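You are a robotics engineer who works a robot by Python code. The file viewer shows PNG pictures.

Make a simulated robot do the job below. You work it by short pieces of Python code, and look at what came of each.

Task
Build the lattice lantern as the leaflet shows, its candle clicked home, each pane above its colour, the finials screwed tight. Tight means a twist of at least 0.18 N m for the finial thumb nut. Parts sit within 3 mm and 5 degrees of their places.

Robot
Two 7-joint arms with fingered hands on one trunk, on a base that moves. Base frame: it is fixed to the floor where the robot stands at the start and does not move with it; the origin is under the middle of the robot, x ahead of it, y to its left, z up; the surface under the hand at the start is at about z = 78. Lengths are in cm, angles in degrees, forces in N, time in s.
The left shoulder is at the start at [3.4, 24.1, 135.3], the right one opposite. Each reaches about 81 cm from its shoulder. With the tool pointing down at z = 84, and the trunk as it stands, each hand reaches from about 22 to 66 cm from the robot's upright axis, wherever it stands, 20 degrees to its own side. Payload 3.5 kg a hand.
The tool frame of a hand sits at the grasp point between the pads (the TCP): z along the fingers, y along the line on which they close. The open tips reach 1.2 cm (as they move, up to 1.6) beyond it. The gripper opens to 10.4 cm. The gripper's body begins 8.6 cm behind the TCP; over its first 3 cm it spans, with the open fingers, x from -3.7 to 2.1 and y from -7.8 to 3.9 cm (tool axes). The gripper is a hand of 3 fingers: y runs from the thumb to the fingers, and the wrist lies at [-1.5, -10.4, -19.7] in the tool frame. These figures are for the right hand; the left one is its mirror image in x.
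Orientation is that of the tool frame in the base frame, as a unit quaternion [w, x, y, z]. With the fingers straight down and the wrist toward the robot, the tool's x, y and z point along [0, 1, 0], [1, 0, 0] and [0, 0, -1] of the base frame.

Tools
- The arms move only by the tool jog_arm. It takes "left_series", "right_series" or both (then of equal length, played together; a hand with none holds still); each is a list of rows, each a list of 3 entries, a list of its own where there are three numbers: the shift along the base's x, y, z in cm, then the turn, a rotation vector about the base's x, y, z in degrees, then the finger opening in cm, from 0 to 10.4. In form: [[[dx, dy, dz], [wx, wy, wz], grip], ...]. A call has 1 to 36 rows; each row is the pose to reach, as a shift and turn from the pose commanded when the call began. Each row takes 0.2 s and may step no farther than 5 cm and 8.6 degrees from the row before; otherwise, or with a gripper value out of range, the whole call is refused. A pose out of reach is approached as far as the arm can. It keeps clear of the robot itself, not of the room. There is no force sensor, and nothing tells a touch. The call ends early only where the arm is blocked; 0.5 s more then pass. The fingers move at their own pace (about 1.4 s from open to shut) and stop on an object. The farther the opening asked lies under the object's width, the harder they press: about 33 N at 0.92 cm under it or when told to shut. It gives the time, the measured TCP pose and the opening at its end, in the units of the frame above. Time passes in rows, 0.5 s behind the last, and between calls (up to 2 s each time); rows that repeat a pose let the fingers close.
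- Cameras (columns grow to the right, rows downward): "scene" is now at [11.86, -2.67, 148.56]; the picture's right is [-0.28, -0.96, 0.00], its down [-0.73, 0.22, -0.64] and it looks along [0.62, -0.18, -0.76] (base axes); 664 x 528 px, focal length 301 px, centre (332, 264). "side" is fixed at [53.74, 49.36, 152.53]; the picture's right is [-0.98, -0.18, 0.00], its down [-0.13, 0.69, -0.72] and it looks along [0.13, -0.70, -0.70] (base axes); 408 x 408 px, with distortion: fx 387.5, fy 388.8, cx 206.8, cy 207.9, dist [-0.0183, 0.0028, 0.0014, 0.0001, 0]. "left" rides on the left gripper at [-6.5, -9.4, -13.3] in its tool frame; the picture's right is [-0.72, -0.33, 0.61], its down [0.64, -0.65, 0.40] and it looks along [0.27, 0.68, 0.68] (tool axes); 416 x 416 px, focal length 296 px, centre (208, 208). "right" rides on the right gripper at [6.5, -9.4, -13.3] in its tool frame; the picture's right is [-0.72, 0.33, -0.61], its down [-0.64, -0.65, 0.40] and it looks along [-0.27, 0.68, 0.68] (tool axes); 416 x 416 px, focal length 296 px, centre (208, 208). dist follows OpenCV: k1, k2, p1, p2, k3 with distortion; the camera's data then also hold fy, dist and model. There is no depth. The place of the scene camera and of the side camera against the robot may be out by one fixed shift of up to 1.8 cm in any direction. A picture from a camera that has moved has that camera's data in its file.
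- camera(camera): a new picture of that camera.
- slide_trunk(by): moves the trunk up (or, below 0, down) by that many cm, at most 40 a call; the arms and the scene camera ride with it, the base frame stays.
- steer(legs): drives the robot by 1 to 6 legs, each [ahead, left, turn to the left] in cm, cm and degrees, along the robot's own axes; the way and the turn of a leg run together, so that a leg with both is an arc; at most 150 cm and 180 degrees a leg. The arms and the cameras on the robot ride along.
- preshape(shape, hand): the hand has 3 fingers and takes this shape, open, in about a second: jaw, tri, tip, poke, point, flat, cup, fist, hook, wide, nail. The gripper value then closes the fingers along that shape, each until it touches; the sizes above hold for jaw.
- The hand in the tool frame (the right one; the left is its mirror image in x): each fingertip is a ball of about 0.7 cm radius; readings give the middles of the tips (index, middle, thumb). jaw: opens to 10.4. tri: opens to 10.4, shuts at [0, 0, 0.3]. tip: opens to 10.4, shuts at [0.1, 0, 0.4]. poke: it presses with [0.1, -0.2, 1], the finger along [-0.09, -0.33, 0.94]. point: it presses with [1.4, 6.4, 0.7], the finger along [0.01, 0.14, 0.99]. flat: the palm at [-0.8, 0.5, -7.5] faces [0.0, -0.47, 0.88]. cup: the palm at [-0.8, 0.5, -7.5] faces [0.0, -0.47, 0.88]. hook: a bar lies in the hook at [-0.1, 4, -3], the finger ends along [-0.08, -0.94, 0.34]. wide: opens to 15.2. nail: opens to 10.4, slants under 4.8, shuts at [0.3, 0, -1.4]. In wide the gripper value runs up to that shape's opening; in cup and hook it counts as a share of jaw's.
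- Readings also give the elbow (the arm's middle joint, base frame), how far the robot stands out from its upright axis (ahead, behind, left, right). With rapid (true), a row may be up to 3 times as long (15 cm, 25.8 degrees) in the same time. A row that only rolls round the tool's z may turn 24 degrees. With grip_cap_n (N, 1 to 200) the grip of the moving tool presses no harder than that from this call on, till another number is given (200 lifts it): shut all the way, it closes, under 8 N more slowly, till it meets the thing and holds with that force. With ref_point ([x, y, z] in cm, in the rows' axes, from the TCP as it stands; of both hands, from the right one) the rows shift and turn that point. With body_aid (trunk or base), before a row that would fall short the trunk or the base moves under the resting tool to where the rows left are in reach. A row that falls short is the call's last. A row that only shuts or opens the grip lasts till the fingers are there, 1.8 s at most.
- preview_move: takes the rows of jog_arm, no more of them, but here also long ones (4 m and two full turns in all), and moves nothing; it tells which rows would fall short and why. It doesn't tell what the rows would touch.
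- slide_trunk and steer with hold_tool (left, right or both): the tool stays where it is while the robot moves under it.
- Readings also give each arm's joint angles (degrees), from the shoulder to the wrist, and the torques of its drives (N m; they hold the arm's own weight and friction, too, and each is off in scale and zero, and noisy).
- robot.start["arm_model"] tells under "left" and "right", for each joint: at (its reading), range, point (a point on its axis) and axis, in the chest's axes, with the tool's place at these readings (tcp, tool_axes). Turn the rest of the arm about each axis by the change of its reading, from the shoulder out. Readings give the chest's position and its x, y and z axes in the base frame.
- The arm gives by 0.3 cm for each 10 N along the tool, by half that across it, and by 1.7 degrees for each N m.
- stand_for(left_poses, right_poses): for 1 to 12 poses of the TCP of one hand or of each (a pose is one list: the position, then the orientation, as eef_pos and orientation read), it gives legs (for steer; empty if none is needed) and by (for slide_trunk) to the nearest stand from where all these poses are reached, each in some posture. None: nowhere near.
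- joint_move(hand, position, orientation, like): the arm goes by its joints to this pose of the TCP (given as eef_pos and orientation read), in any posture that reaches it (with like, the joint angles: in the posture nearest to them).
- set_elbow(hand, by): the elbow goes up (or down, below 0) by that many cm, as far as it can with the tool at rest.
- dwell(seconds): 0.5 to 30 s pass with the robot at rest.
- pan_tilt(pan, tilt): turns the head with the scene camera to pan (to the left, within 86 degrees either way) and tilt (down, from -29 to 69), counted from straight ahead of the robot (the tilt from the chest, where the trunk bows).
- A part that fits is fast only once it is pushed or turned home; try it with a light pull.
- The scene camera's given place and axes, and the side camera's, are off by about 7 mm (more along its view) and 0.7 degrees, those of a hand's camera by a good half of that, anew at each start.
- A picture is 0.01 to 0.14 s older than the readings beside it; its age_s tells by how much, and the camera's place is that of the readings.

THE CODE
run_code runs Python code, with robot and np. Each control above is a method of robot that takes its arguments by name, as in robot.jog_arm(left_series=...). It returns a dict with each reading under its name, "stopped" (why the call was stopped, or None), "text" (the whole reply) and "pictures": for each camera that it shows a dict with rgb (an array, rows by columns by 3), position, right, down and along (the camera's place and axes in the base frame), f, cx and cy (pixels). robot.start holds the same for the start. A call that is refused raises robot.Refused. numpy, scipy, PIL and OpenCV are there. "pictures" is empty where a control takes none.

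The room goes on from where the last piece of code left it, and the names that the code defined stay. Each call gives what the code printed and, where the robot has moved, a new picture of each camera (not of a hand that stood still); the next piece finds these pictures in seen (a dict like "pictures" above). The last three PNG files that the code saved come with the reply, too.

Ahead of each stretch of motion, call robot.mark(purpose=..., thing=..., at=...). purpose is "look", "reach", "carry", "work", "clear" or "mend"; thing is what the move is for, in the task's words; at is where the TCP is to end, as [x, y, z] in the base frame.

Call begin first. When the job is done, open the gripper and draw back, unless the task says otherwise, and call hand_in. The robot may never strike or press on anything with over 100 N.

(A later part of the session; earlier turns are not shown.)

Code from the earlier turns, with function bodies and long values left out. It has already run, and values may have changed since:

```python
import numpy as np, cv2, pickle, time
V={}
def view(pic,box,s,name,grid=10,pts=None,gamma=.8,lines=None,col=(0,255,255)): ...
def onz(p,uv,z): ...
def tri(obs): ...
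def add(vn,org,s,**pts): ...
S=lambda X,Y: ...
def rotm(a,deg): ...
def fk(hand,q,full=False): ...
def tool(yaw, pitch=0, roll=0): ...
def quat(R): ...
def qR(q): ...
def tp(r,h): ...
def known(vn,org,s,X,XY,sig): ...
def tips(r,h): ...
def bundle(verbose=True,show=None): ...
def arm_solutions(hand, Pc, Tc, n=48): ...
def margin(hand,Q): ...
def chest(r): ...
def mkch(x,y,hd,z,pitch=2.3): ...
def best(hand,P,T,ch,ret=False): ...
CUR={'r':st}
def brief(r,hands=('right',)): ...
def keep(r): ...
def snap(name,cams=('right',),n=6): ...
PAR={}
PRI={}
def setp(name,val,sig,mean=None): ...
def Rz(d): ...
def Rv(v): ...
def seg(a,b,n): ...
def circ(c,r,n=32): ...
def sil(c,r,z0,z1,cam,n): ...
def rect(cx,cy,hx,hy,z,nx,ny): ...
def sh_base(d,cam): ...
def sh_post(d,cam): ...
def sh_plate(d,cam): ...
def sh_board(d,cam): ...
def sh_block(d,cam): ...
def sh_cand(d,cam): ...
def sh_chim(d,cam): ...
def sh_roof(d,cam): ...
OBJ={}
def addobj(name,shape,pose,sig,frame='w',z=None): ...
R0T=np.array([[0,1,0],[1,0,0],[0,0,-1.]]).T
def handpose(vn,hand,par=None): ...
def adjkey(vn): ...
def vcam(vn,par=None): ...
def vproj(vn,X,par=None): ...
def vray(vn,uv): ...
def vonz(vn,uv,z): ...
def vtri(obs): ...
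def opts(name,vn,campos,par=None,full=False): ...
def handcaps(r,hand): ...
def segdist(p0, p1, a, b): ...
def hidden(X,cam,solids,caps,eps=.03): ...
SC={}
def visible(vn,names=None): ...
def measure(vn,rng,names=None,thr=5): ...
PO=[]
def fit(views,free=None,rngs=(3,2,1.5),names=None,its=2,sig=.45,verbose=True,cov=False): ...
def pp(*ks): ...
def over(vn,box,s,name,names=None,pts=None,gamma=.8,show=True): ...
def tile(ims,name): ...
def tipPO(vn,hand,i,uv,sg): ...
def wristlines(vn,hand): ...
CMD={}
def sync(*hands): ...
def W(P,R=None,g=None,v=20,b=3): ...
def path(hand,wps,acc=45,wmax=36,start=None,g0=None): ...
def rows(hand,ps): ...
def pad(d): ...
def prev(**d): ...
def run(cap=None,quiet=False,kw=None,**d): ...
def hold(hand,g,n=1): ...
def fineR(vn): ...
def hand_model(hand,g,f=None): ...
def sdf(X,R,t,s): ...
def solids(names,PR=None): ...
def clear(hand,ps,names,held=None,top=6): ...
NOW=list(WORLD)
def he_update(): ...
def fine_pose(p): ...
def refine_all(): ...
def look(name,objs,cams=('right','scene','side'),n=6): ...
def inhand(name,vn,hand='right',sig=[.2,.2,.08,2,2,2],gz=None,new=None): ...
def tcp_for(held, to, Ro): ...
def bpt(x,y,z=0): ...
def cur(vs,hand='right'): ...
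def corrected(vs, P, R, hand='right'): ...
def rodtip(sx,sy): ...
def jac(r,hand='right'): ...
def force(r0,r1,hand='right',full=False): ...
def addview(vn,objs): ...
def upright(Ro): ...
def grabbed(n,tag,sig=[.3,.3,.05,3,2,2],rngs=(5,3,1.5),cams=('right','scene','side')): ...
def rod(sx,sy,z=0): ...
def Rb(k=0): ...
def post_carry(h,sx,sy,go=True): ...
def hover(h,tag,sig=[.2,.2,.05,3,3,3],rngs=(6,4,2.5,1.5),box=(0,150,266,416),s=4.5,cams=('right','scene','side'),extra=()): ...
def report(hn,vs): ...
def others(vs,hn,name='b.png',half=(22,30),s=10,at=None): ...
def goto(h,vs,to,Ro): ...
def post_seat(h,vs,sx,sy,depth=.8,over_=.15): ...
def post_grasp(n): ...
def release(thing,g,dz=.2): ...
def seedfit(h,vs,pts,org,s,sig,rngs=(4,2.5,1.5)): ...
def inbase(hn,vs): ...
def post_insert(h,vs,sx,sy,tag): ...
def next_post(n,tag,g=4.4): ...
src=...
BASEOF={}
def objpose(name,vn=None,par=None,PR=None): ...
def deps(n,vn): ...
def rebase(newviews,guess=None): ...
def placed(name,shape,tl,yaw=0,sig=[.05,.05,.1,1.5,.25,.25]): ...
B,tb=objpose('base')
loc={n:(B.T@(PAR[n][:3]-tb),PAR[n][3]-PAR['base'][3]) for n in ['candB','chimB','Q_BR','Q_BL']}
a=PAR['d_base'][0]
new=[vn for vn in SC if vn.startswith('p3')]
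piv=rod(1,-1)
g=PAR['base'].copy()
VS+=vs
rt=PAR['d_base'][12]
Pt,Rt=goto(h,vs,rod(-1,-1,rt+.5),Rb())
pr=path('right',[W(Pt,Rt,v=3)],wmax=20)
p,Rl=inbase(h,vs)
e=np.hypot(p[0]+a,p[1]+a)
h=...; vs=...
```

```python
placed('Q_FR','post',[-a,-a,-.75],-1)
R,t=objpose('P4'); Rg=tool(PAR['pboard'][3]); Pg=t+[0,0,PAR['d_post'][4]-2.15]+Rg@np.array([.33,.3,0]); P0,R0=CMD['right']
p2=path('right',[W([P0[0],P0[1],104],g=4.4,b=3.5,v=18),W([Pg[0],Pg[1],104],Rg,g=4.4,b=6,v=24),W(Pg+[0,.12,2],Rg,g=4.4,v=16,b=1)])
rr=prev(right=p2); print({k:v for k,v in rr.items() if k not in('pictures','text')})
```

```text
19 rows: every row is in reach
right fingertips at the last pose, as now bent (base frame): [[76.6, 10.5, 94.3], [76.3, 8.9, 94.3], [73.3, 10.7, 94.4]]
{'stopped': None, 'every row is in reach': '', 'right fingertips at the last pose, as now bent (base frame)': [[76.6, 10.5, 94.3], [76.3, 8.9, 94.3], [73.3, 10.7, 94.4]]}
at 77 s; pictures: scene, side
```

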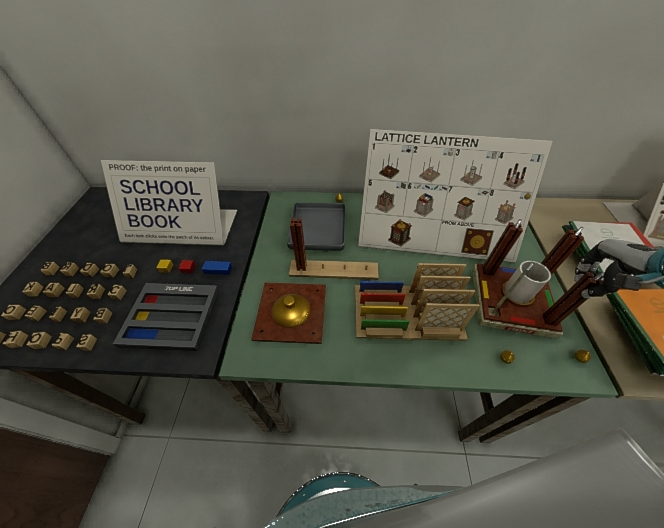

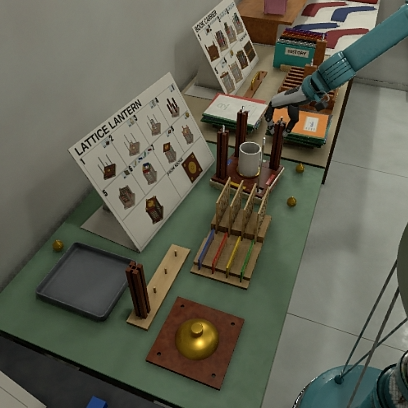

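```python
def basecheck(tag,cams=('right','scene','side'),extra=()):
    vs=look(tag,NOW,cams); b0=PAR['base'].copy(); pr0=PRI['base']; PRI['base']=(b0.copy(),np.array([.5,.5,1e-4,3,1e-4,1e-4]))
    fit(vs,free=lambda k:k=='base' or k.startswith('adj'),rngs=(4,2.5,1.5),verbose=False); d=PAR['base']-b0; print('base shift',np.round(d[[0,1,3]],2))
    PAR['base']=b0; PRI['base']=pr0; moved=np.abs(d[:2]).max()>.15 or abs(d[3])>.5
    if not moved: fit(vs,free=lambda k:k in extra or k.startswith('adj'),rngs=(2,1.5),verbose=False); pp(*extra)
    return vs,moved
release('post',4.4)
vs,moved=basecheck('p3g',extra=('Q_FR',))
def reach_post(n,tag):
    R,t=objpose(n); Rg=tool(PAR['pboard'][3]); Pg=t+[0,0,PAR['d_post'][4]-2.15]+Rg@np.array([.33,.3,0]); P0,R0=CMD['right']
    p2=path('right',[W([P0[0],P0[1],106],g=4.4,b=4,v=18),W([Pg[0],Pg[1],104],Rg,g=4.4,b=6,v=24),W(Pg+[.1,.05,2],Rg,g=4.4,v=16,b=1)])
    clear('right',p2,NOW)
    robot.mark(purpose='reach',thing='post',at=Pg.round(1).tolist())
    r=run(right=p2)
    vs=look(tag+'0',NOW); fit(vs,free=lambda k:k.startswith('adj'),rngs=(4,2.5,1.5)); print('true-cmd',cur(vs)[0]-CMD['right'][0]); VS.append(vs[0])
    Pc,Rc_=corrected(vs,Pg,Rg)
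    r=run(right=path('right',[W(Pc,Rg,g=4.4,v=5)])+[(Pc,Rg,0)],cap=20)
    h,vs=grabbed(n,tag); over(vs[0],(0,100,316,416),3,'a.png'); return h,vs
if not moved: h,vs=reach_post('P4','p4a')
```

```text
fine right [ 50.5  -42.59  94.14] -cmd [-0.06 -0.12  0.03] [-0.05 -0.38 -0.18]
base shift [ 0.01 -0.02 -0.02]
Q_FR [-5.775, -5.772, -0.741, -1.109, -0.018, 0.008] +- [0.03, 0.03, 0.06, 0.63, 0.14, 0.18]
clear: [('P4', (0.52, 'thumb', 19)), ('Q_FR', (0.81, 'thumb', 1)), ('base', (1.41, 'thumb', 1)), ('chimB', (4.82, 'fing', 1)), ('Q_BR', (5.1, 'fing', 1)), ('Q_BL', (10.04, 'fing', 1))]
t=83.2 stopped=None 
 right P=[75.22 10.22 94.8 ] yaw=-10.71 zaxis=[0.004, -0.002, -1.0] w=4.13 tips=[[0.49, 2.91, 0.39], [-1.08, 2.87, 0.41], [0.04, -3.06, 0.28]]
  q=[70.0, 5.2, -70.1, 57.5, 25.3, -76.6, 70.7] tau=[14.81, -0.65, 4.24, 3.68, -0.67, 0.27, -0.11] elbow=[47.02, -10.59, 115.87]
 robot=[11.0, 8.26, 8.3] chest=[13.83, 8.77, 127.37]
  err right [ 0.01 -0.07  0.07] [-0.1  -0.23 -0.09]
fine right [75.23 10.24 94.69] -cmd [ 0.02 -0.06 -0.05] [-0.12 -0.3  -0.1 ]
{'p4a0_right': (149, 0.21), 'p4a0_scene': (666, 0.18), 'p4a0_side': (710, 0.15)}
true-cmd [-0.08 -0.12 -0.01]
t=86.0 stopped=None 
 right P=[75.26 10.38 92.61] yaw=-10.71 zaxis=[0.005, -0.003, -1.0] w=1.81 tips=[[0.62, 1.36, 0.43], [-1.12, 1.5, 0.36], [-0.09, -2.02, 0.32]]
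  q=[69.3, 4.3, -72.4, 54.5, 25.5, -73.4, 72.0] tau=[15.04, -0.96, 3.92, 3.12, -0.63, 0.34, -0.16] elbow=[46.83, -10.56, 115.14]
 robot=[11.0, 8.26, 8.3] chest=[13.89, 8.75, 127.48]
  err right [ 0.07  0.02 -0.13] [-0.19 -0.31 -0.09]
fine right [75.23 10.34 92.61] -cmd [ 0.04 -0.02 -0.13] [-0.14 -0.29 -0.1 ]
{'p4a_right': (132, 0.23), 'p4a_scene': (622, 0.2), 'p4a_side': (656, 0.14)}
P4h [-0.274, -0.436, -0.301, 0.947, 0.445, 0.525] +- [0.06, 0.04, 0.05, 0.8, 0.24, 0.29]
adj_right_86.00 [-0.054, -0.027, -0.0, -0.035, 0.045, 0.014] +- [0.02, 0.03, 0.04, 0.08, 0.08, 0.07]
true-cmd [-0.02 -0.05 -0.13]
at 86 s; pictures: scene, right, side, a.png
```

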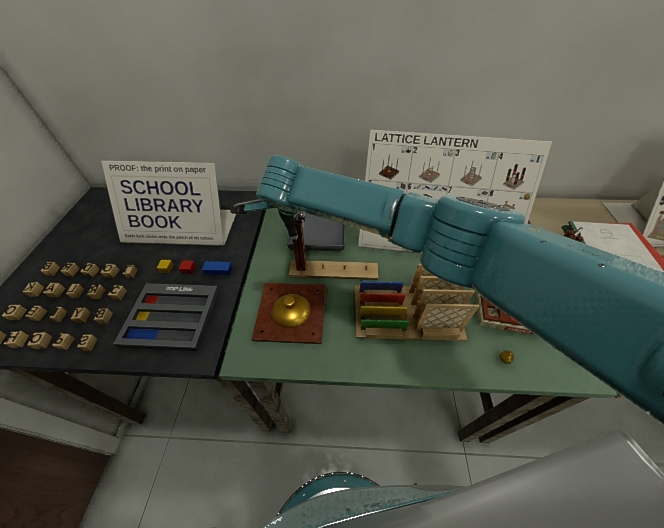

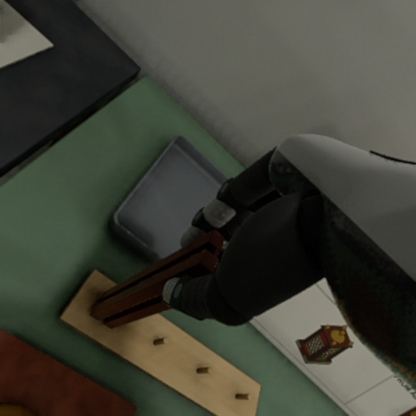

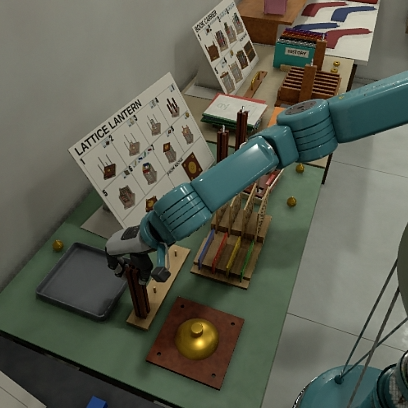

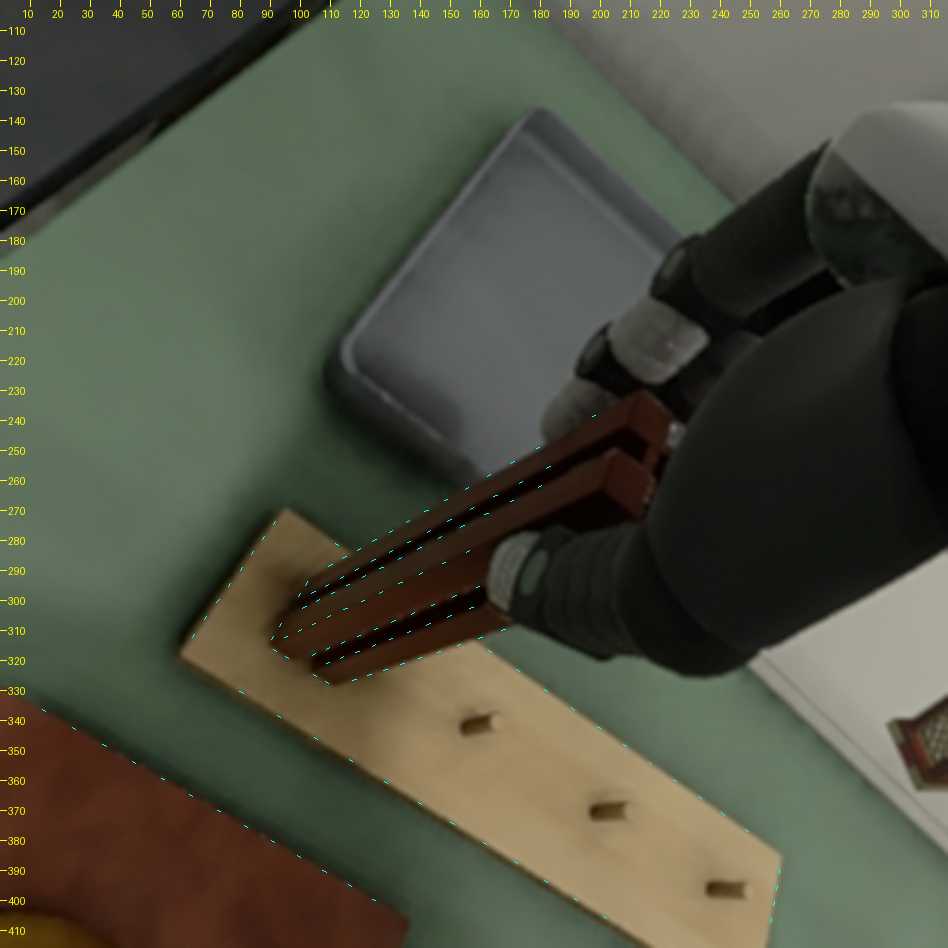

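```python
PAR[h][4:6]=[0,1.2]
post_carry(h,-1,1,False)
Pt,Rt=tcp_for(h,rod(-1,1,rt+.7),Rb()); print(best('right',Pt,Rt,chest(CUR['r']),True))
```

```text
clear: [('pboard*', (0.7, 'held', 1)), ('base*', (1.22, 'held', 18)), ('table*', (1.4, 'held', 1)), ('roof*', (3.89, 'held', 1)), ('tray*', (5.95, 'held', 1)), ('Q_FR*', (9.55, 'held', 18))]
18 rows: every row is in reach
right fingertips at the last pose, as now bent (base frame): [[56.0, -31.6, 112.2], [55.5, -33.2, 112.2], [52.6, -31.0, 112.2]]
(np.float64(12.065190156304482), array([-42.35,  79.  ,  62.43, 131.93,  61.26, -86.55,  58.25]))
at 86 s; pictures: scene, side
```

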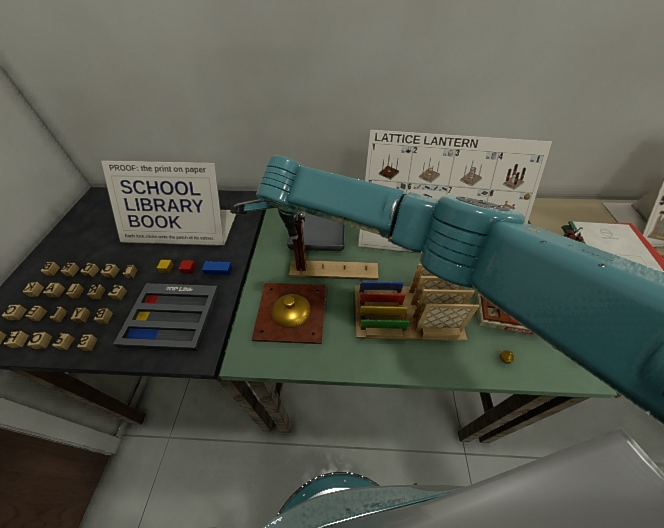

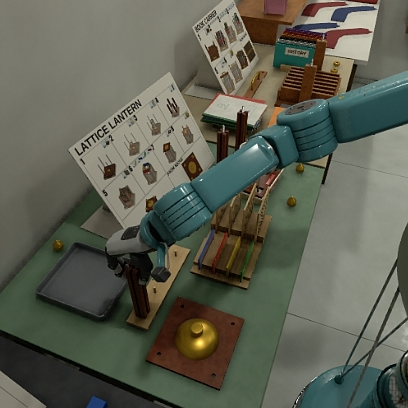

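```python
r=post_carry(h,-1,1)
h,vs=hover(h,'p4b',sig=[.3,.3,.06,4,3,3]); others(vs,h,half=(28,45))
```

```text
clear: [('pboard*', (0.7, 'held', 1)), ('base*', (1.22, 'held', 18)), ('table*', (1.4, 'held', 1)), ('roof*', (3.89, 'held', 1)), ('tray*', (5.95, 'held', 1)), ('Q_FR*', (9.55, 'held', 18))]
t=90.1 stopped=None 
 right P=[ 54.54 -31.62 112.67] yaw=-20.52 zaxis=[0.023, -0.006, -1.0] w=1.59 tips=[[0.7, 1.49, 0.39], [-1.2, 1.42, 0.39], [0.16, -1.87, 0.31]]
  q=[69.8, 101.9, -57.2, 131.9, 65.4, -74.3, 64.3] tau=[4.07, 4.34, 6.0, 0.01, -0.65, 0.29, -0.1] elbow=[20.41, -44.98, 130.28]
 robot=[11.0, 8.26, 8.3] chest=[13.89, 8.75, 127.44]
  err right [-0.03 -0.01  0.09] [ 0.08 -0.21 -0.02]
fine right [ 54.61 -31.61 112.68] -cmd [0.04 0.   0.1 ] [ 0.13 -0.28 -0.04]
{'p4b_right': (622, 0.25), 'p4b_scene': (1361, 0.16), 'p4b_side': (1395, 0.17)}
p4b_h [-0.178, -0.336, -0.288, -1.267, -0.644, 0.815] +- [0.06, 0.03, 0.04, 0.6, 0.19, 0.29]
adj_right_90.10 [-0.065, -0.04, -0.051, 0.017, -0.008, 0.035] +- [0.02, 0.03, 0.03, 0.05, 0.05, 0.05]
true-cmd [-0.03 -0.04  0.05] [ 0.15 -0.28 -0.01]
in base: pos [-5.571, 5.761, 17.856] yaw -2.23 lean [-0.58  0.38]
at 90 s; pictures: scene, right, side, a.png, b.png
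```

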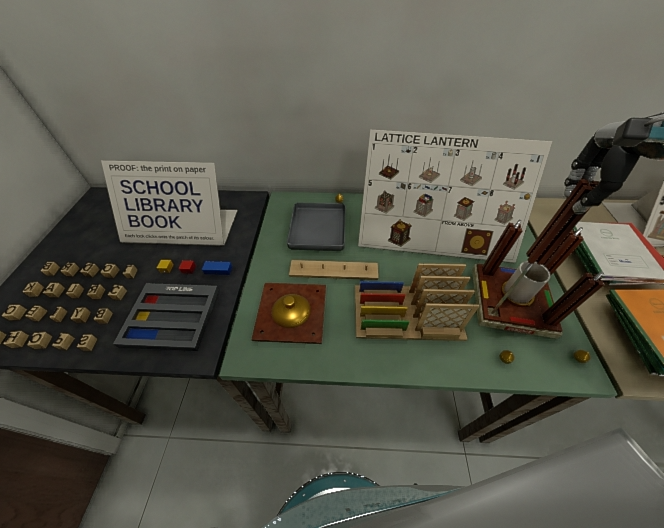

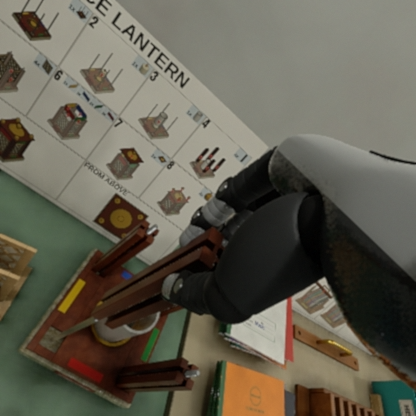

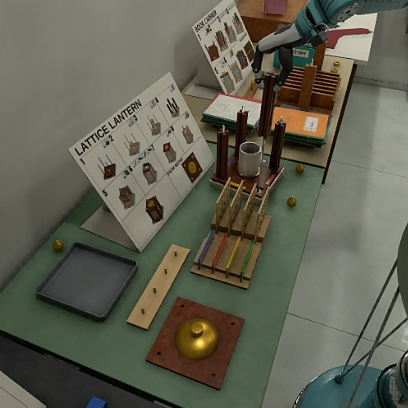

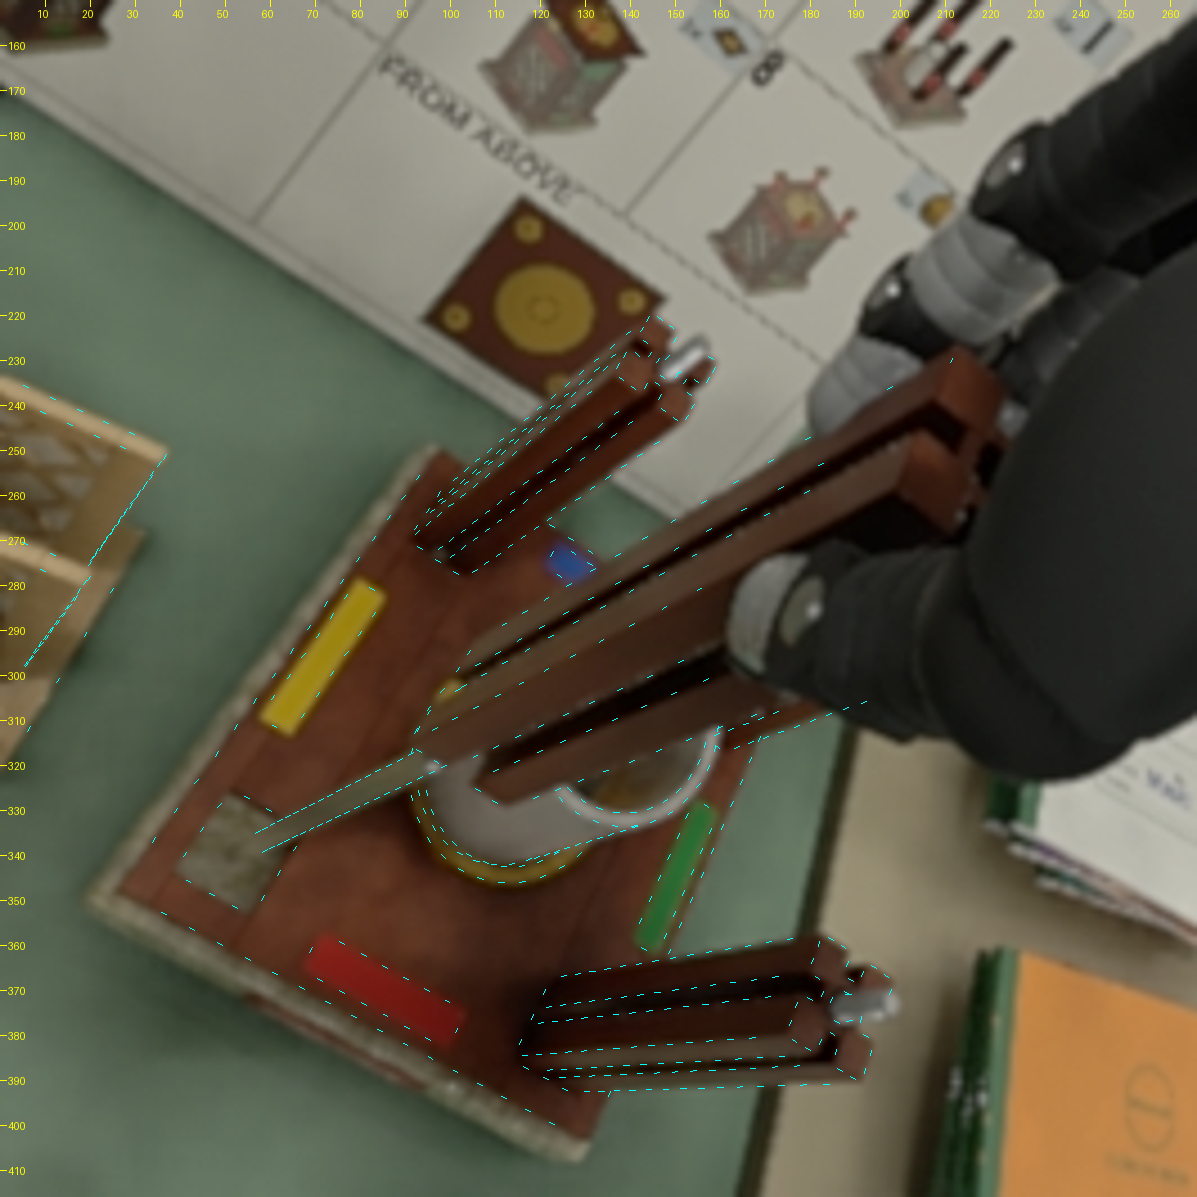

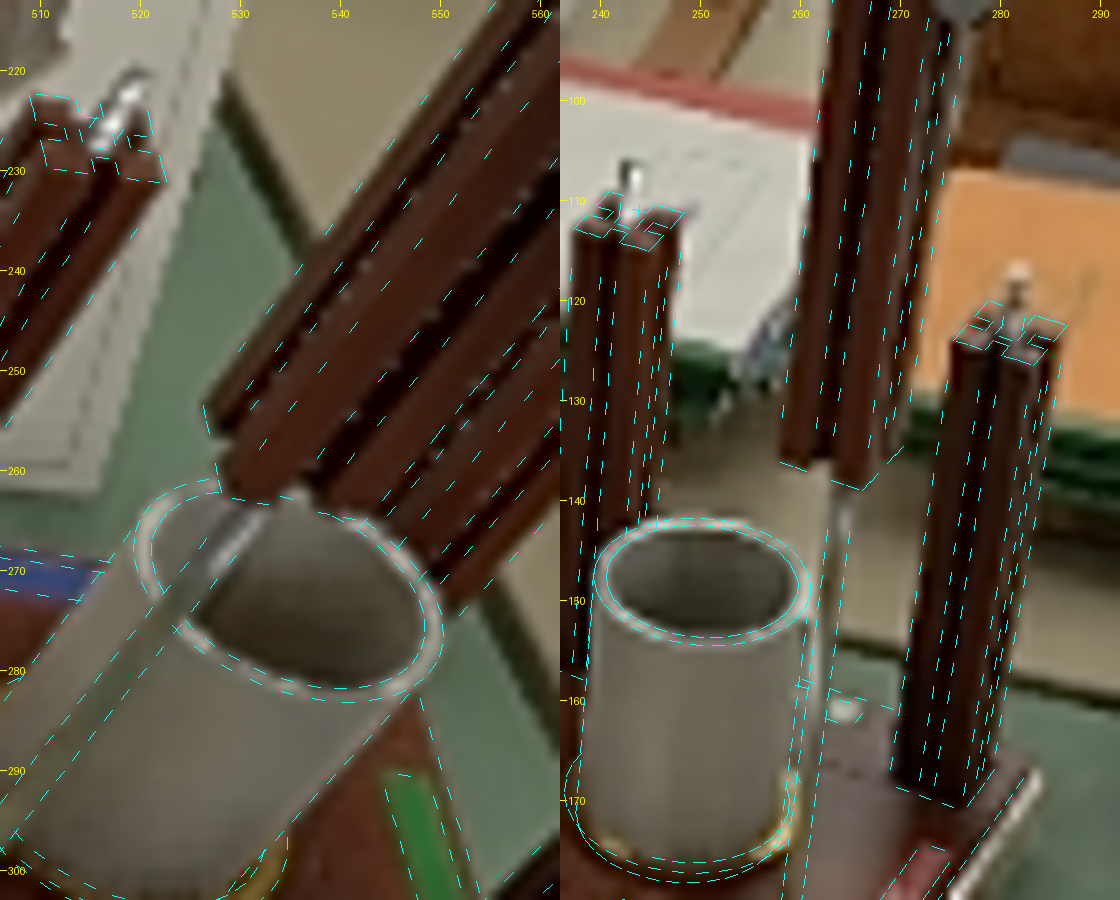

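```python
VS+=vs+['p3f_right','p3g_right']
h,vs,ok=post_insert(h,vs,-1,1,'p4')
```

```text
t=91.3 stopped=None 
 right P=[ 54.44 -31.67 111.13] yaw=-18.40 zaxis=[0.018, 0.003, -1.0] w=1.59 tips=[[0.7, 1.49, 0.39], [-1.2, 1.42, 0.39], [0.16, -1.87, 0.31]]
  q=[68.4, 103.3, -59.7, 132.0, 64.5, -69.6, 63.1] tau=[3.04, 4.53, 5.87, 0.03, -0.61, 0.4, -0.18] elbow=[19.97, -44.97, 130.45]
 robot=[11.0, 8.26, 8.3] chest=[13.9, 8.74, 127.44]
  err right [-0.03 -0.04  0.01] [-0.01 -0.31 -0.11]
fine right [ 54.35 -31.82 111.04] -cmd [-0.11 -0.2  -0.07] [-0.01 -0.31 -0.1 ]
{'p4e_right': (628, 0.25), 'p4e_scene': (1336, 0.16), 'p4e_side': (1395, 0.17)}
p4e_h [-0.215, -0.317, -0.253, -1.452, -0.659, 0.701] +- [0.06, 0.03, 0.06, 0.63, 0.19, 0.28]
adj_right_91.30 [0.019, 0.113, 0.041, 0.028, -0.011, 0.016] +- [0.02, 0.03, 0.03, 0.05, 0.05, 0.05]
true-cmd [-0.09 -0.08 -0.03] [ 0.02 -0.32 -0.09]
in base: pos [-5.829, 5.71, 16.343] yaw -0.26 lean [-0.2   0.13]
clear: [('base', (-0.49, 'thumb', 7)), ('chimB', (4.9, 'fing', 12)), ('Q_BL', (5.66, 'fing', 12))]
t=94.0 stopped=None 
 right P=[ 54.59 -31.56  93.98] yaw=-18.14 zaxis=[0.014, 0.008, -1.0] w=1.60 tips=[[0.62, 1.33, 0.37], [-1.2, 1.42, 0.39], [0.17, -1.91, 0.34]]
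  q=[52.9, 94.1, -80.3, 124.9, 29.4, -50.8, 86.4] tau=[3.44, 7.14, 4.58, 1.52, -0.49, 0.16, -0.18] elbow=[24.17, -44.54, 127.11]
 robot=[11.0, 8.26, 8.3] chest=[13.87, 8.75, 127.45]
  err right [0.03 0.05 0.08] [ 0.08 -0.25 -0.12]
[-6.16 -0.16  6.14]
fine right [ 54.55 -31.71  94.03] -cmd [-0.01 -0.1   0.12] [ 0.13 -0.42 -0.07]
{'p4f_right': (506, 0.23), 'p4f_scene': (1107, 0.16), 'p4f_side': (1210, 0.16)}
p4f_h [-0.22, -0.339, -0.239, -1.232, -0.468, 1.309] +- [0.07, 0.04, 0.1, 0.96, 0.42, 0.66]
adj_right_94.00 [-0.016, 0.063, -0.059, -0.036, 0.09, 0.045] +- [0.01, 0.01, 0.01, 0.06, 0.05, 0.04]
true-cmd [-0.03 -0.04  0.06] [ 0.09 -0.33 -0.03]
in base: pos [-5.892, 5.892, -0.76] yaw 0.29 lean [ 0.62 -0.26]
at 94 s; pictures: scene, right, side, a.png, b.png
```

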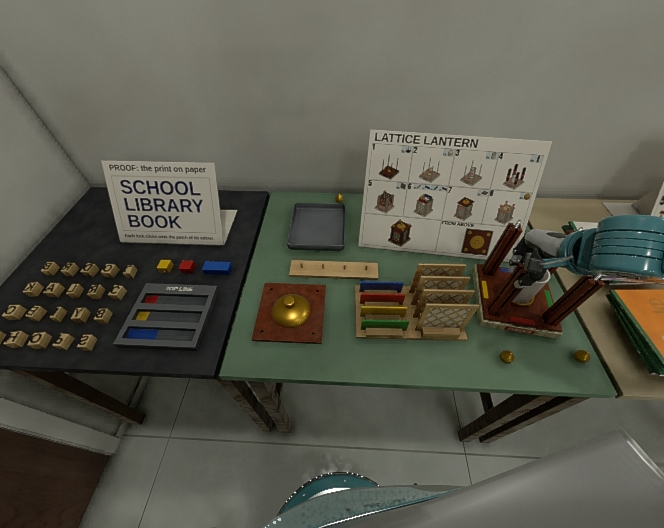

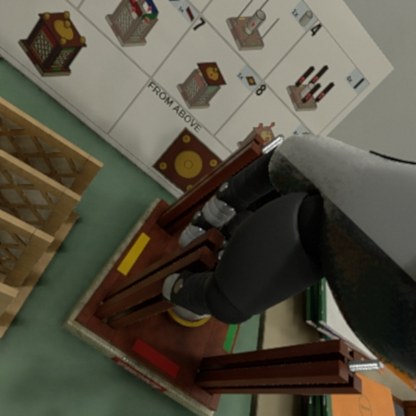

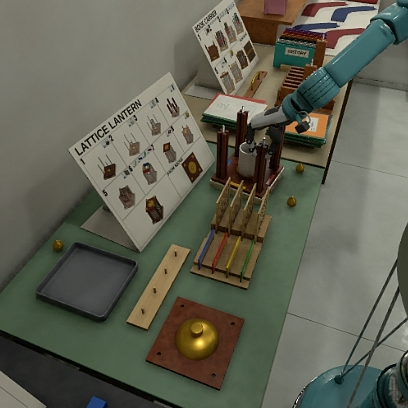

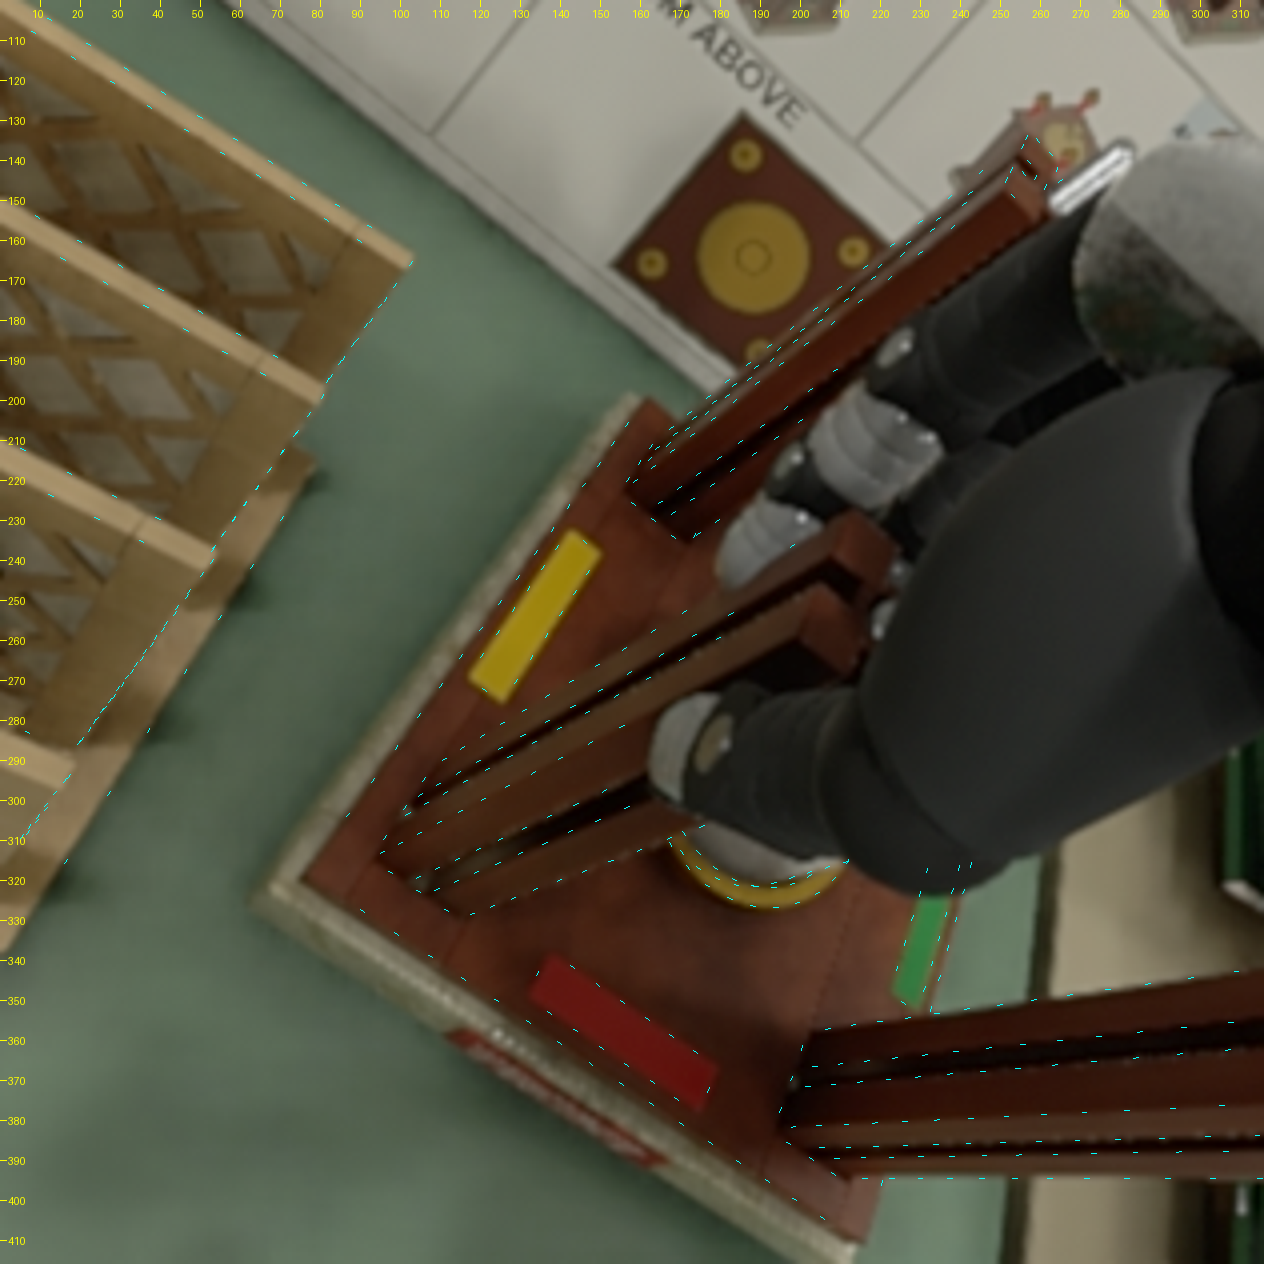

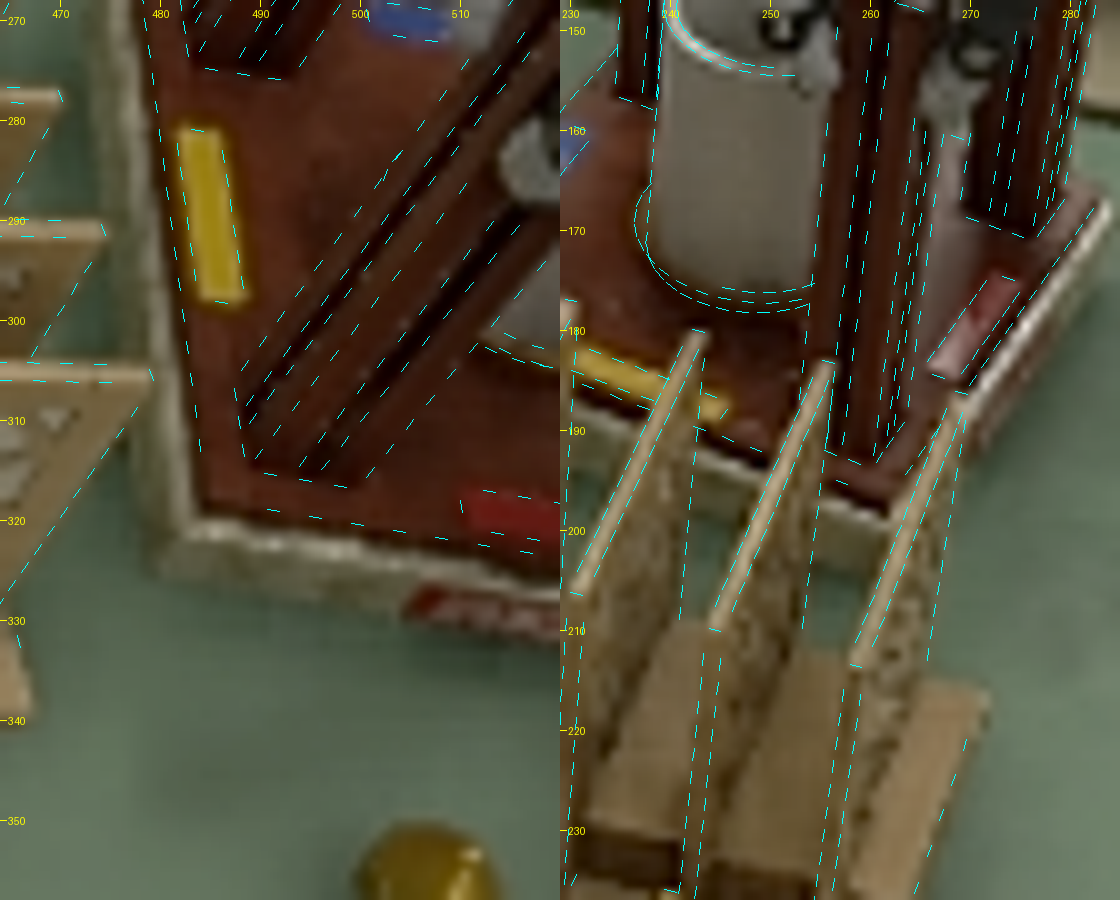

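```python
placed('Q_FL','post',[-a,a,-.75],0)
ims=[]
for vn in ['p4e_side','p2c_side']:
    P,R=handpose(vn,'right'); L=[]
    for y in range(-5,6,1): L.append(vproj(vn,P+np.array([[.6,y,z] for z in (-8,1)])@R.T))
    for z in range(-8,2,1): L.append(vproj(vn,P+np.array([[.6,y,z] for y in (-5,5)])@R.T))
    c=vproj(vn,P); ims.append(view(V[vn],(c[0]-27,c[1]-45,c[0]+35,c[1]+12),11,None,lines=L,pts=vproj(vn,P+np.array(V[vn]['r']['right_fingertips'])@R.T),gamma=.6))
tile(ims,'a.png')
VS+=['p4e_right','p4f_right','p2c_right','p2b_right','p1d_right']
VS=list(dict.fromkeys(VS))
t=time.time(); fit(VS,rngs=(1.5,1.5),verbose=False); print(time.time()-t)
pp(*[k for k in PAR if k.startswith(('cal','z','d_','base','L','Q_','pG','pY','pR','pB','roof'))])
```

```text
31.89255928993225
cal_scene [-0.729, 0.473, -0.387, -0.593, -0.738, -0.162] +- [0.07, 0.07, 0.06, 0.05, 0.05, 0.05]
cal_side [-0.151, 0.587, -1.338, 0.128, 0.167, -0.16] +- [0.08, 0.07, 0.08, 0.04, 0.04, 0.04]
cal_left [-0.058, -0.27, -0.575, -0.19, 0.073, 0.107] +- [0.07, 0.07, 0.06, 0.1, 0.09, 0.08]
cal_right [0.391, 0.162, -0.539, -0.135, 0.171, 0.413] +- [0.04, 0.04, 0.04, 0.04, 0.04, 0.04]
zt [77.973] +- [0.03]
zr [0.745] +- [0.04]
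zp [0.957] +- [0.03]
d_base [5.792, 7.979, 1.257, 7.071, 2.529, 0.532, 3.52, 3.05, 0.819, 1.904, 0.272, 0.277, 17.095, 0.7] +- [0.0, 0.01, 0.01, 0.01, 0.01, 0.0, 0.01, 0.01, 0.01, 0.02, 0.04, 0.0, 0.03, 0.0]
d_post [1.171, 0.244, 0.62, 0.33, 15.941] +- [0.0, 0.0, 0.01, 0.01, 0.02]
d_lat [0.205, 5.112, 10.974] +- [0.0, 0.01, 0.03]
d_pane [0.191, 5.079, 3.944] +- [0.0, 0.01, 0.03]
d_rack [6.642, 12.208] +- [0.02, 0.01]
d_pboard [2.494, 11.484] +- [0.01, 0.01]
d_cand [1.895, 3.414] +- [0.01, 0.03]
d_chim [3.019, 2.664, 8.438] +- [0.01, 0.01, 0.03]
d_roof [7.78, 0.759, 5.797, 0.348, 1.163, 5.088, 4.4] +- [0.01, 0.04, 0.01, 0.01, 0.02, 0.07, 0.0]
d_blkL [6.3, 3.8, 2.4] +- 0
d_blkP [6.3, 3.8, 1.6] +- 0
base [57.714, -39.338, 81.111, -19.478, 0.0, 0.0] +- [0.04, 0.04, 0.02, 0.07, 0.0, 0.0]
L1 [52.404, -18.846, 0.0, -9.723, 0.0, -0.189] +- [0.05, 0.04, 0.0, 0.13, 0.0, 0.15]
L2 [55.766, -19.415, 0.0, -9.577, 0.0, -0.204] +- [0.05, 0.04, 0.0, 0.12, 0.0, 0.15]
L3 [59.107, -19.983, 0.0, -9.532, 0.0, -0.21] +- [0.05, 0.04, 0.0, 0.12, 0.0, 0.15]
L4 [62.427, -20.549, 0.0, -9.571, 0.0, -0.02] +- [0.05, 0.04, 0.0, 0.12, 0.0, 0.11]
pG [54.411, -6.818, 0.0, -9.645, 0.0, 0.24] +- [0.06, 0.05, 0.0, 0.22, 0.0, 0.56]
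pY [57.748, -7.376, 0.0, -9.588, 0.0, 0.296] +- [0.06, 0.05, 0.0, 0.22, 0.0, 0.61]
pR [61.114, -7.939, 0.0, -9.83, 0.0, 0.089] +- [0.06, 0.05, 0.0, 0.22, 0.0, 0.57]
pB [64.459, -8.501, 0.0, -9.601, 0.0, -0.03] +- [0.05, 0.04, 0.0, 0.11, 0.0, 0.37]
roof [62.305, 13.467, 0.0, -10.704, 0.0, 0.0] +- [0.05, 0.05, 0.0, 0.06, 0.0, 0.0]
Q_BR [5.783, -5.786, -0.786, 1.185, -0.042, -0.07] +- [0.03, 0.02, 0.04, 0.45, 0.1, 0.16]
Q_BL [5.812, 5.815, -0.793, 0.222, -0.028, 0.025] +- [0.03, 0.02, 0.03, 0.35, 0.07, 0.13]
base0 [56.971, -39.596, 81.098, -13.029, 0.0, 0.0] +- [0.04, 0.04, 0.02, 0.05, 0.0, 0.0]
Q_BR0 [5.738, -5.815, -0.737, 1.028, 0.047, -0.146] +- [0.03, 0.04, 0.08, 0.53, 0.18, 0.12]
Q_BL0 [5.791, 5.791, -0.72, 0.0, 0.0, 0.0] +- 0
Q_FR [-5.761, -5.773, -0.768, -0.74, 0.004, -0.037] +- [0.02, 0.03, 0.04, 0.35, 0.13, 0.1]
Q_FL [-5.791, 5.791, -0.75, 0.0, 0.0, 0.0] +- 0
at 94 s; pictures: a.png
```

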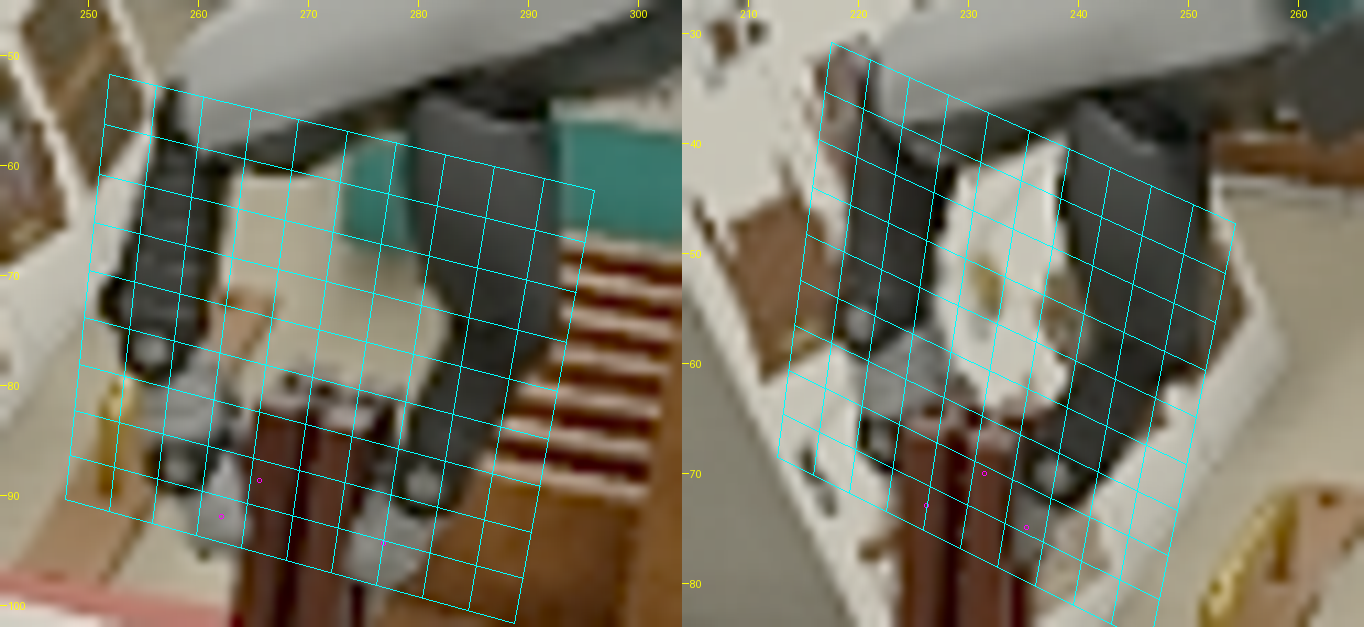

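```python
release('post',4.4)
vs,moved=basecheck('p4g',extra=('Q_FL',))
def plate_grasp(n,depth=.7):
    R,t=objpose(n); H=PAR['d_'+OBJ[n]['shape']][2]; Rg=tool(PAR[n][3]); return t+R@np.array([0,0,H])+[0,0,-depth+.35]+Rg@np.array([.12,.05,0]),Rg
def reach_plate(n,tag,thing,zup=104,g=1.7,depth=.7,g_up=None):
    Pg,Rg=plate_grasp(n,depth); P0,R0=CMD['right']
    p2=path('right',[W([P0[0],P0[1],zup],g=g_up,b=3,v=18),W([Pg[0],Pg[1],zup-1],Rg,g=g,b=5,v=22),W(Pg+[0,0,2.2],Rg,g=g,v=16,b=1)],wmax=40)
    clear('right',p2,NOW)
    robot.mark(purpose='reach',thing=thing,at=Pg.round(1).tolist())
    r=run(right=p2)
    vs=look(tag+'0',NOW); fit(vs,free=lambda k:k.startswith('adj') or k==n,rngs=(4,2.5,1.5)); pp(n); print('true-cmd',cur(vs)[0]-CMD['right'][0]); VS.append(vs[0])
    over(vs[0],(0,100,316,416),3,'a.png')
    return vs
if not moved: vs=reach_plate('L4','l4a','lattice',zup=105)
```

```text
fine right [ 54.65 -31.66  94.02] -cmd [ 0.09 -0.05 -0.09] [ 0.06 -0.36 -0.03]
base shift [ 0.    0.02 -0.35]
Q_FL [-5.768, 5.844, -0.727, -0.192, -0.074, 0.057] +- [0.04, 0.03, 0.07, 0.74, 0.14, 0.19]
clear: [('Q_FL', (0.72, 'thumb', 1)), ('base', (1.2, 'thumb', 1)), ('L4', (1.24, 'thumb', 11)), ('L3', (1.45, 'thumb', 11)), ('L2', (4.43, 'thumb', 11)), ('chimB', (4.78, 'fing', 1))]
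t=98.2 stopped=None 
 right P=[ 62.34 -20.69  91.42] yaw=-9.49 zaxis=[0.003, 0.003, -1.0] w=1.58 tips=[[0.55, 1.51, 0.41], [-1.13, 1.56, 0.41], [0.04, -1.53, 0.2]]
  q=[54.4, 69.2, -74.4, 113.5, 30.6, -61.9, 77.1] tau=[7.56, 5.23, 5.79, 2.92, -0.71, 0.12, -0.14] elbow=[33.29, -40.02, 119.22]
 robot=[11.0, 8.26, 8.3] chest=[13.87, 8.74, 127.45]
  err right [-0.15 -0.25 -0.12] [ 0.15 -0.18  0.08]
fine right [ 62.29 -20.75  91.49] -cmd [-0.2  -0.31 -0.05] [ 0.17 -0.33  0.09]
{'l4a0_right': (396, 0.22), 'l4a0_scene': (1030, 0.15), 'l4a0_side': (914, 0.15)}
L4 [62.488, -20.542, 0.0, -9.418, 0.0, -0.261] +- [0.07, 0.03, 0.0, 0.29, 0.0, 0.42]
true-cmd [-0.11 -0.26 -0.11]
at 98 s; pictures: scene, right, side, a.png
```

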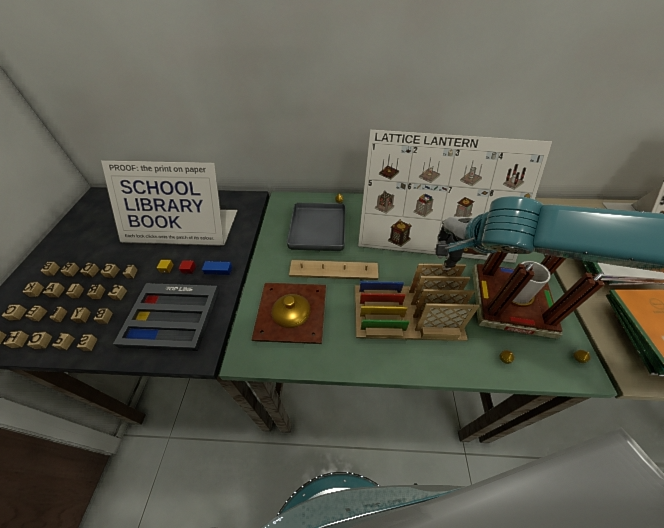

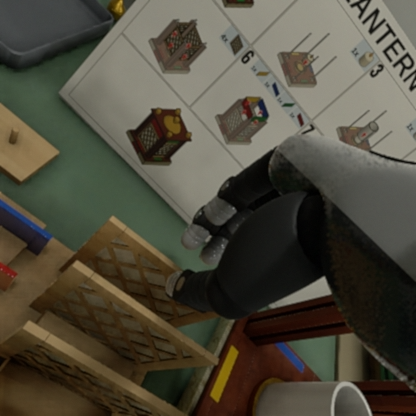

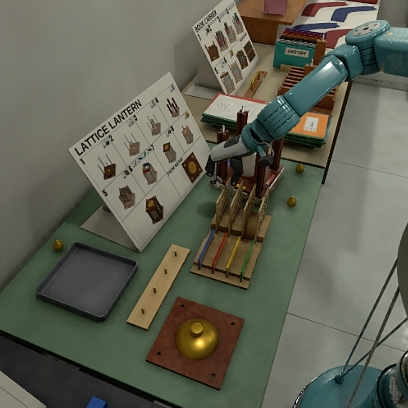

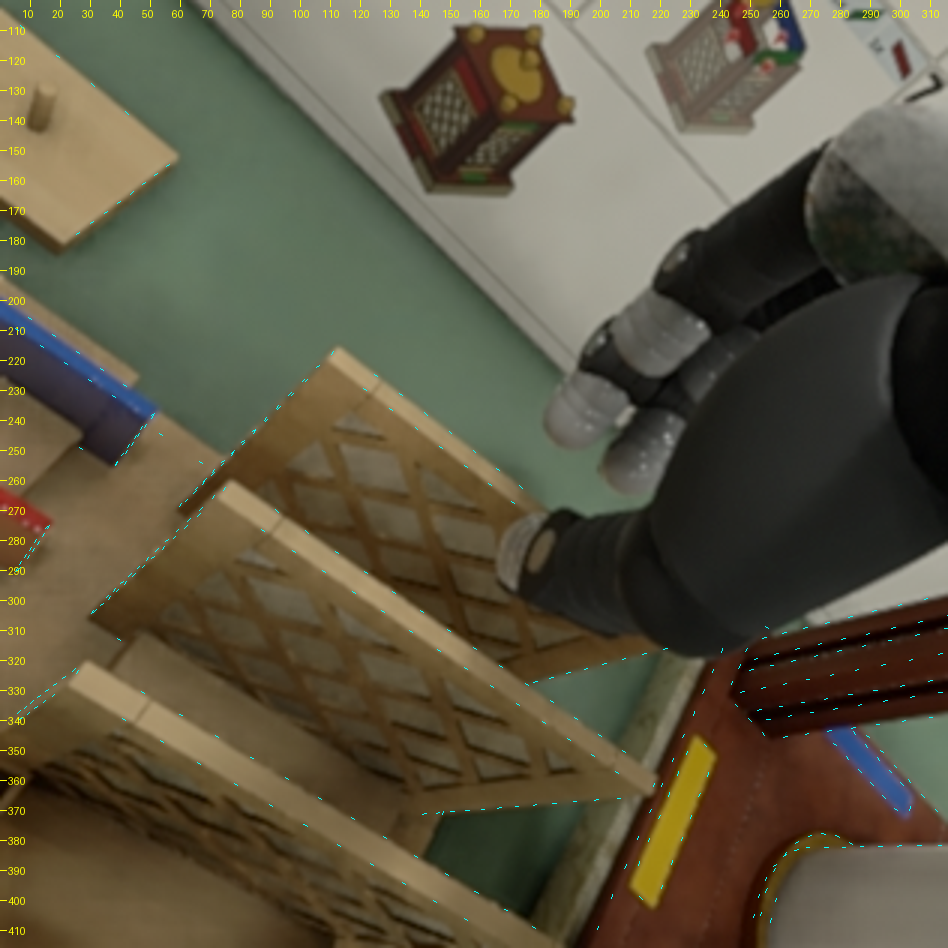

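```python
def take_plate(n,vs,tag,g=1.7,depth=.7,cap=25):
    Pg,Rg=plate_grasp(n,depth); Pc,Rc_=corrected(vs,Pg,Rg)
    r=run(right=path('right',[W(Pc+[0,0,1.3],Rc_,g=g,v=4,b=.3),W(Pc,Rc_,g=g,v=4)])+[(Pc,Rc_,0),(Pc,Rc_,0)],cap=cap)
    h,vs=grabbed(n,tag,sig=[.2,.2,.05,2,1,2]); over(vs[0],(0,100,316,416),4,'a.png'); return h,vs
h,vs=take_plate('L4',vs,'l4a')
```

```text
t=100.4 stopped=None 
 right P=[ 62.44 -20.36  89.45] yaw=-9.66 zaxis=[0.0, 0.0, -1.0] w=0.01 tips=[[0.69, 0.55, 0.34], [-1.11, 0.75, 0.29], [0.03, -0.57, 0.34]]
  q=[52.7, 66.7, -75.0, 110.6, 28.3, -60.9, 78.0] tau=[8.05, 5.49, 6.02, 2.78, -0.59, 0.13, -0.18] elbow=[34.04, -39.29, 118.07]
 robot=[11.0, 8.26, 8.3] chest=[13.88, 8.75, 127.45]
  err right [-0.17 -0.2  -0.  ] [ 0.19 -0.31 -0.16]
fine right [ 62.46 -20.2   89.26] -cmd [-0.16 -0.03 -0.19] [ 0.12 -0.22 -0.05]
{'l4a_right': (379, 0.22), 'l4a_scene': (932, 0.16), 'l4a_side': (880, 0.15)}
L4h [0.05, -0.29, -0.282, 0.222, -0.095, -0.561] +- [0.03, 0.03, 0.04, 0.36, 0.34, 0.56]
adj_right_100.40 [0.053, -0.084, 0.05, 0.023, -0.004, -0.011] +- [0.01, 0.01, 0.02, 0.05, 0.05, 0.03]
true-cmd [-0.1  -0.12 -0.14]
at 100 s; pictures: scene, right, side, a.png
```

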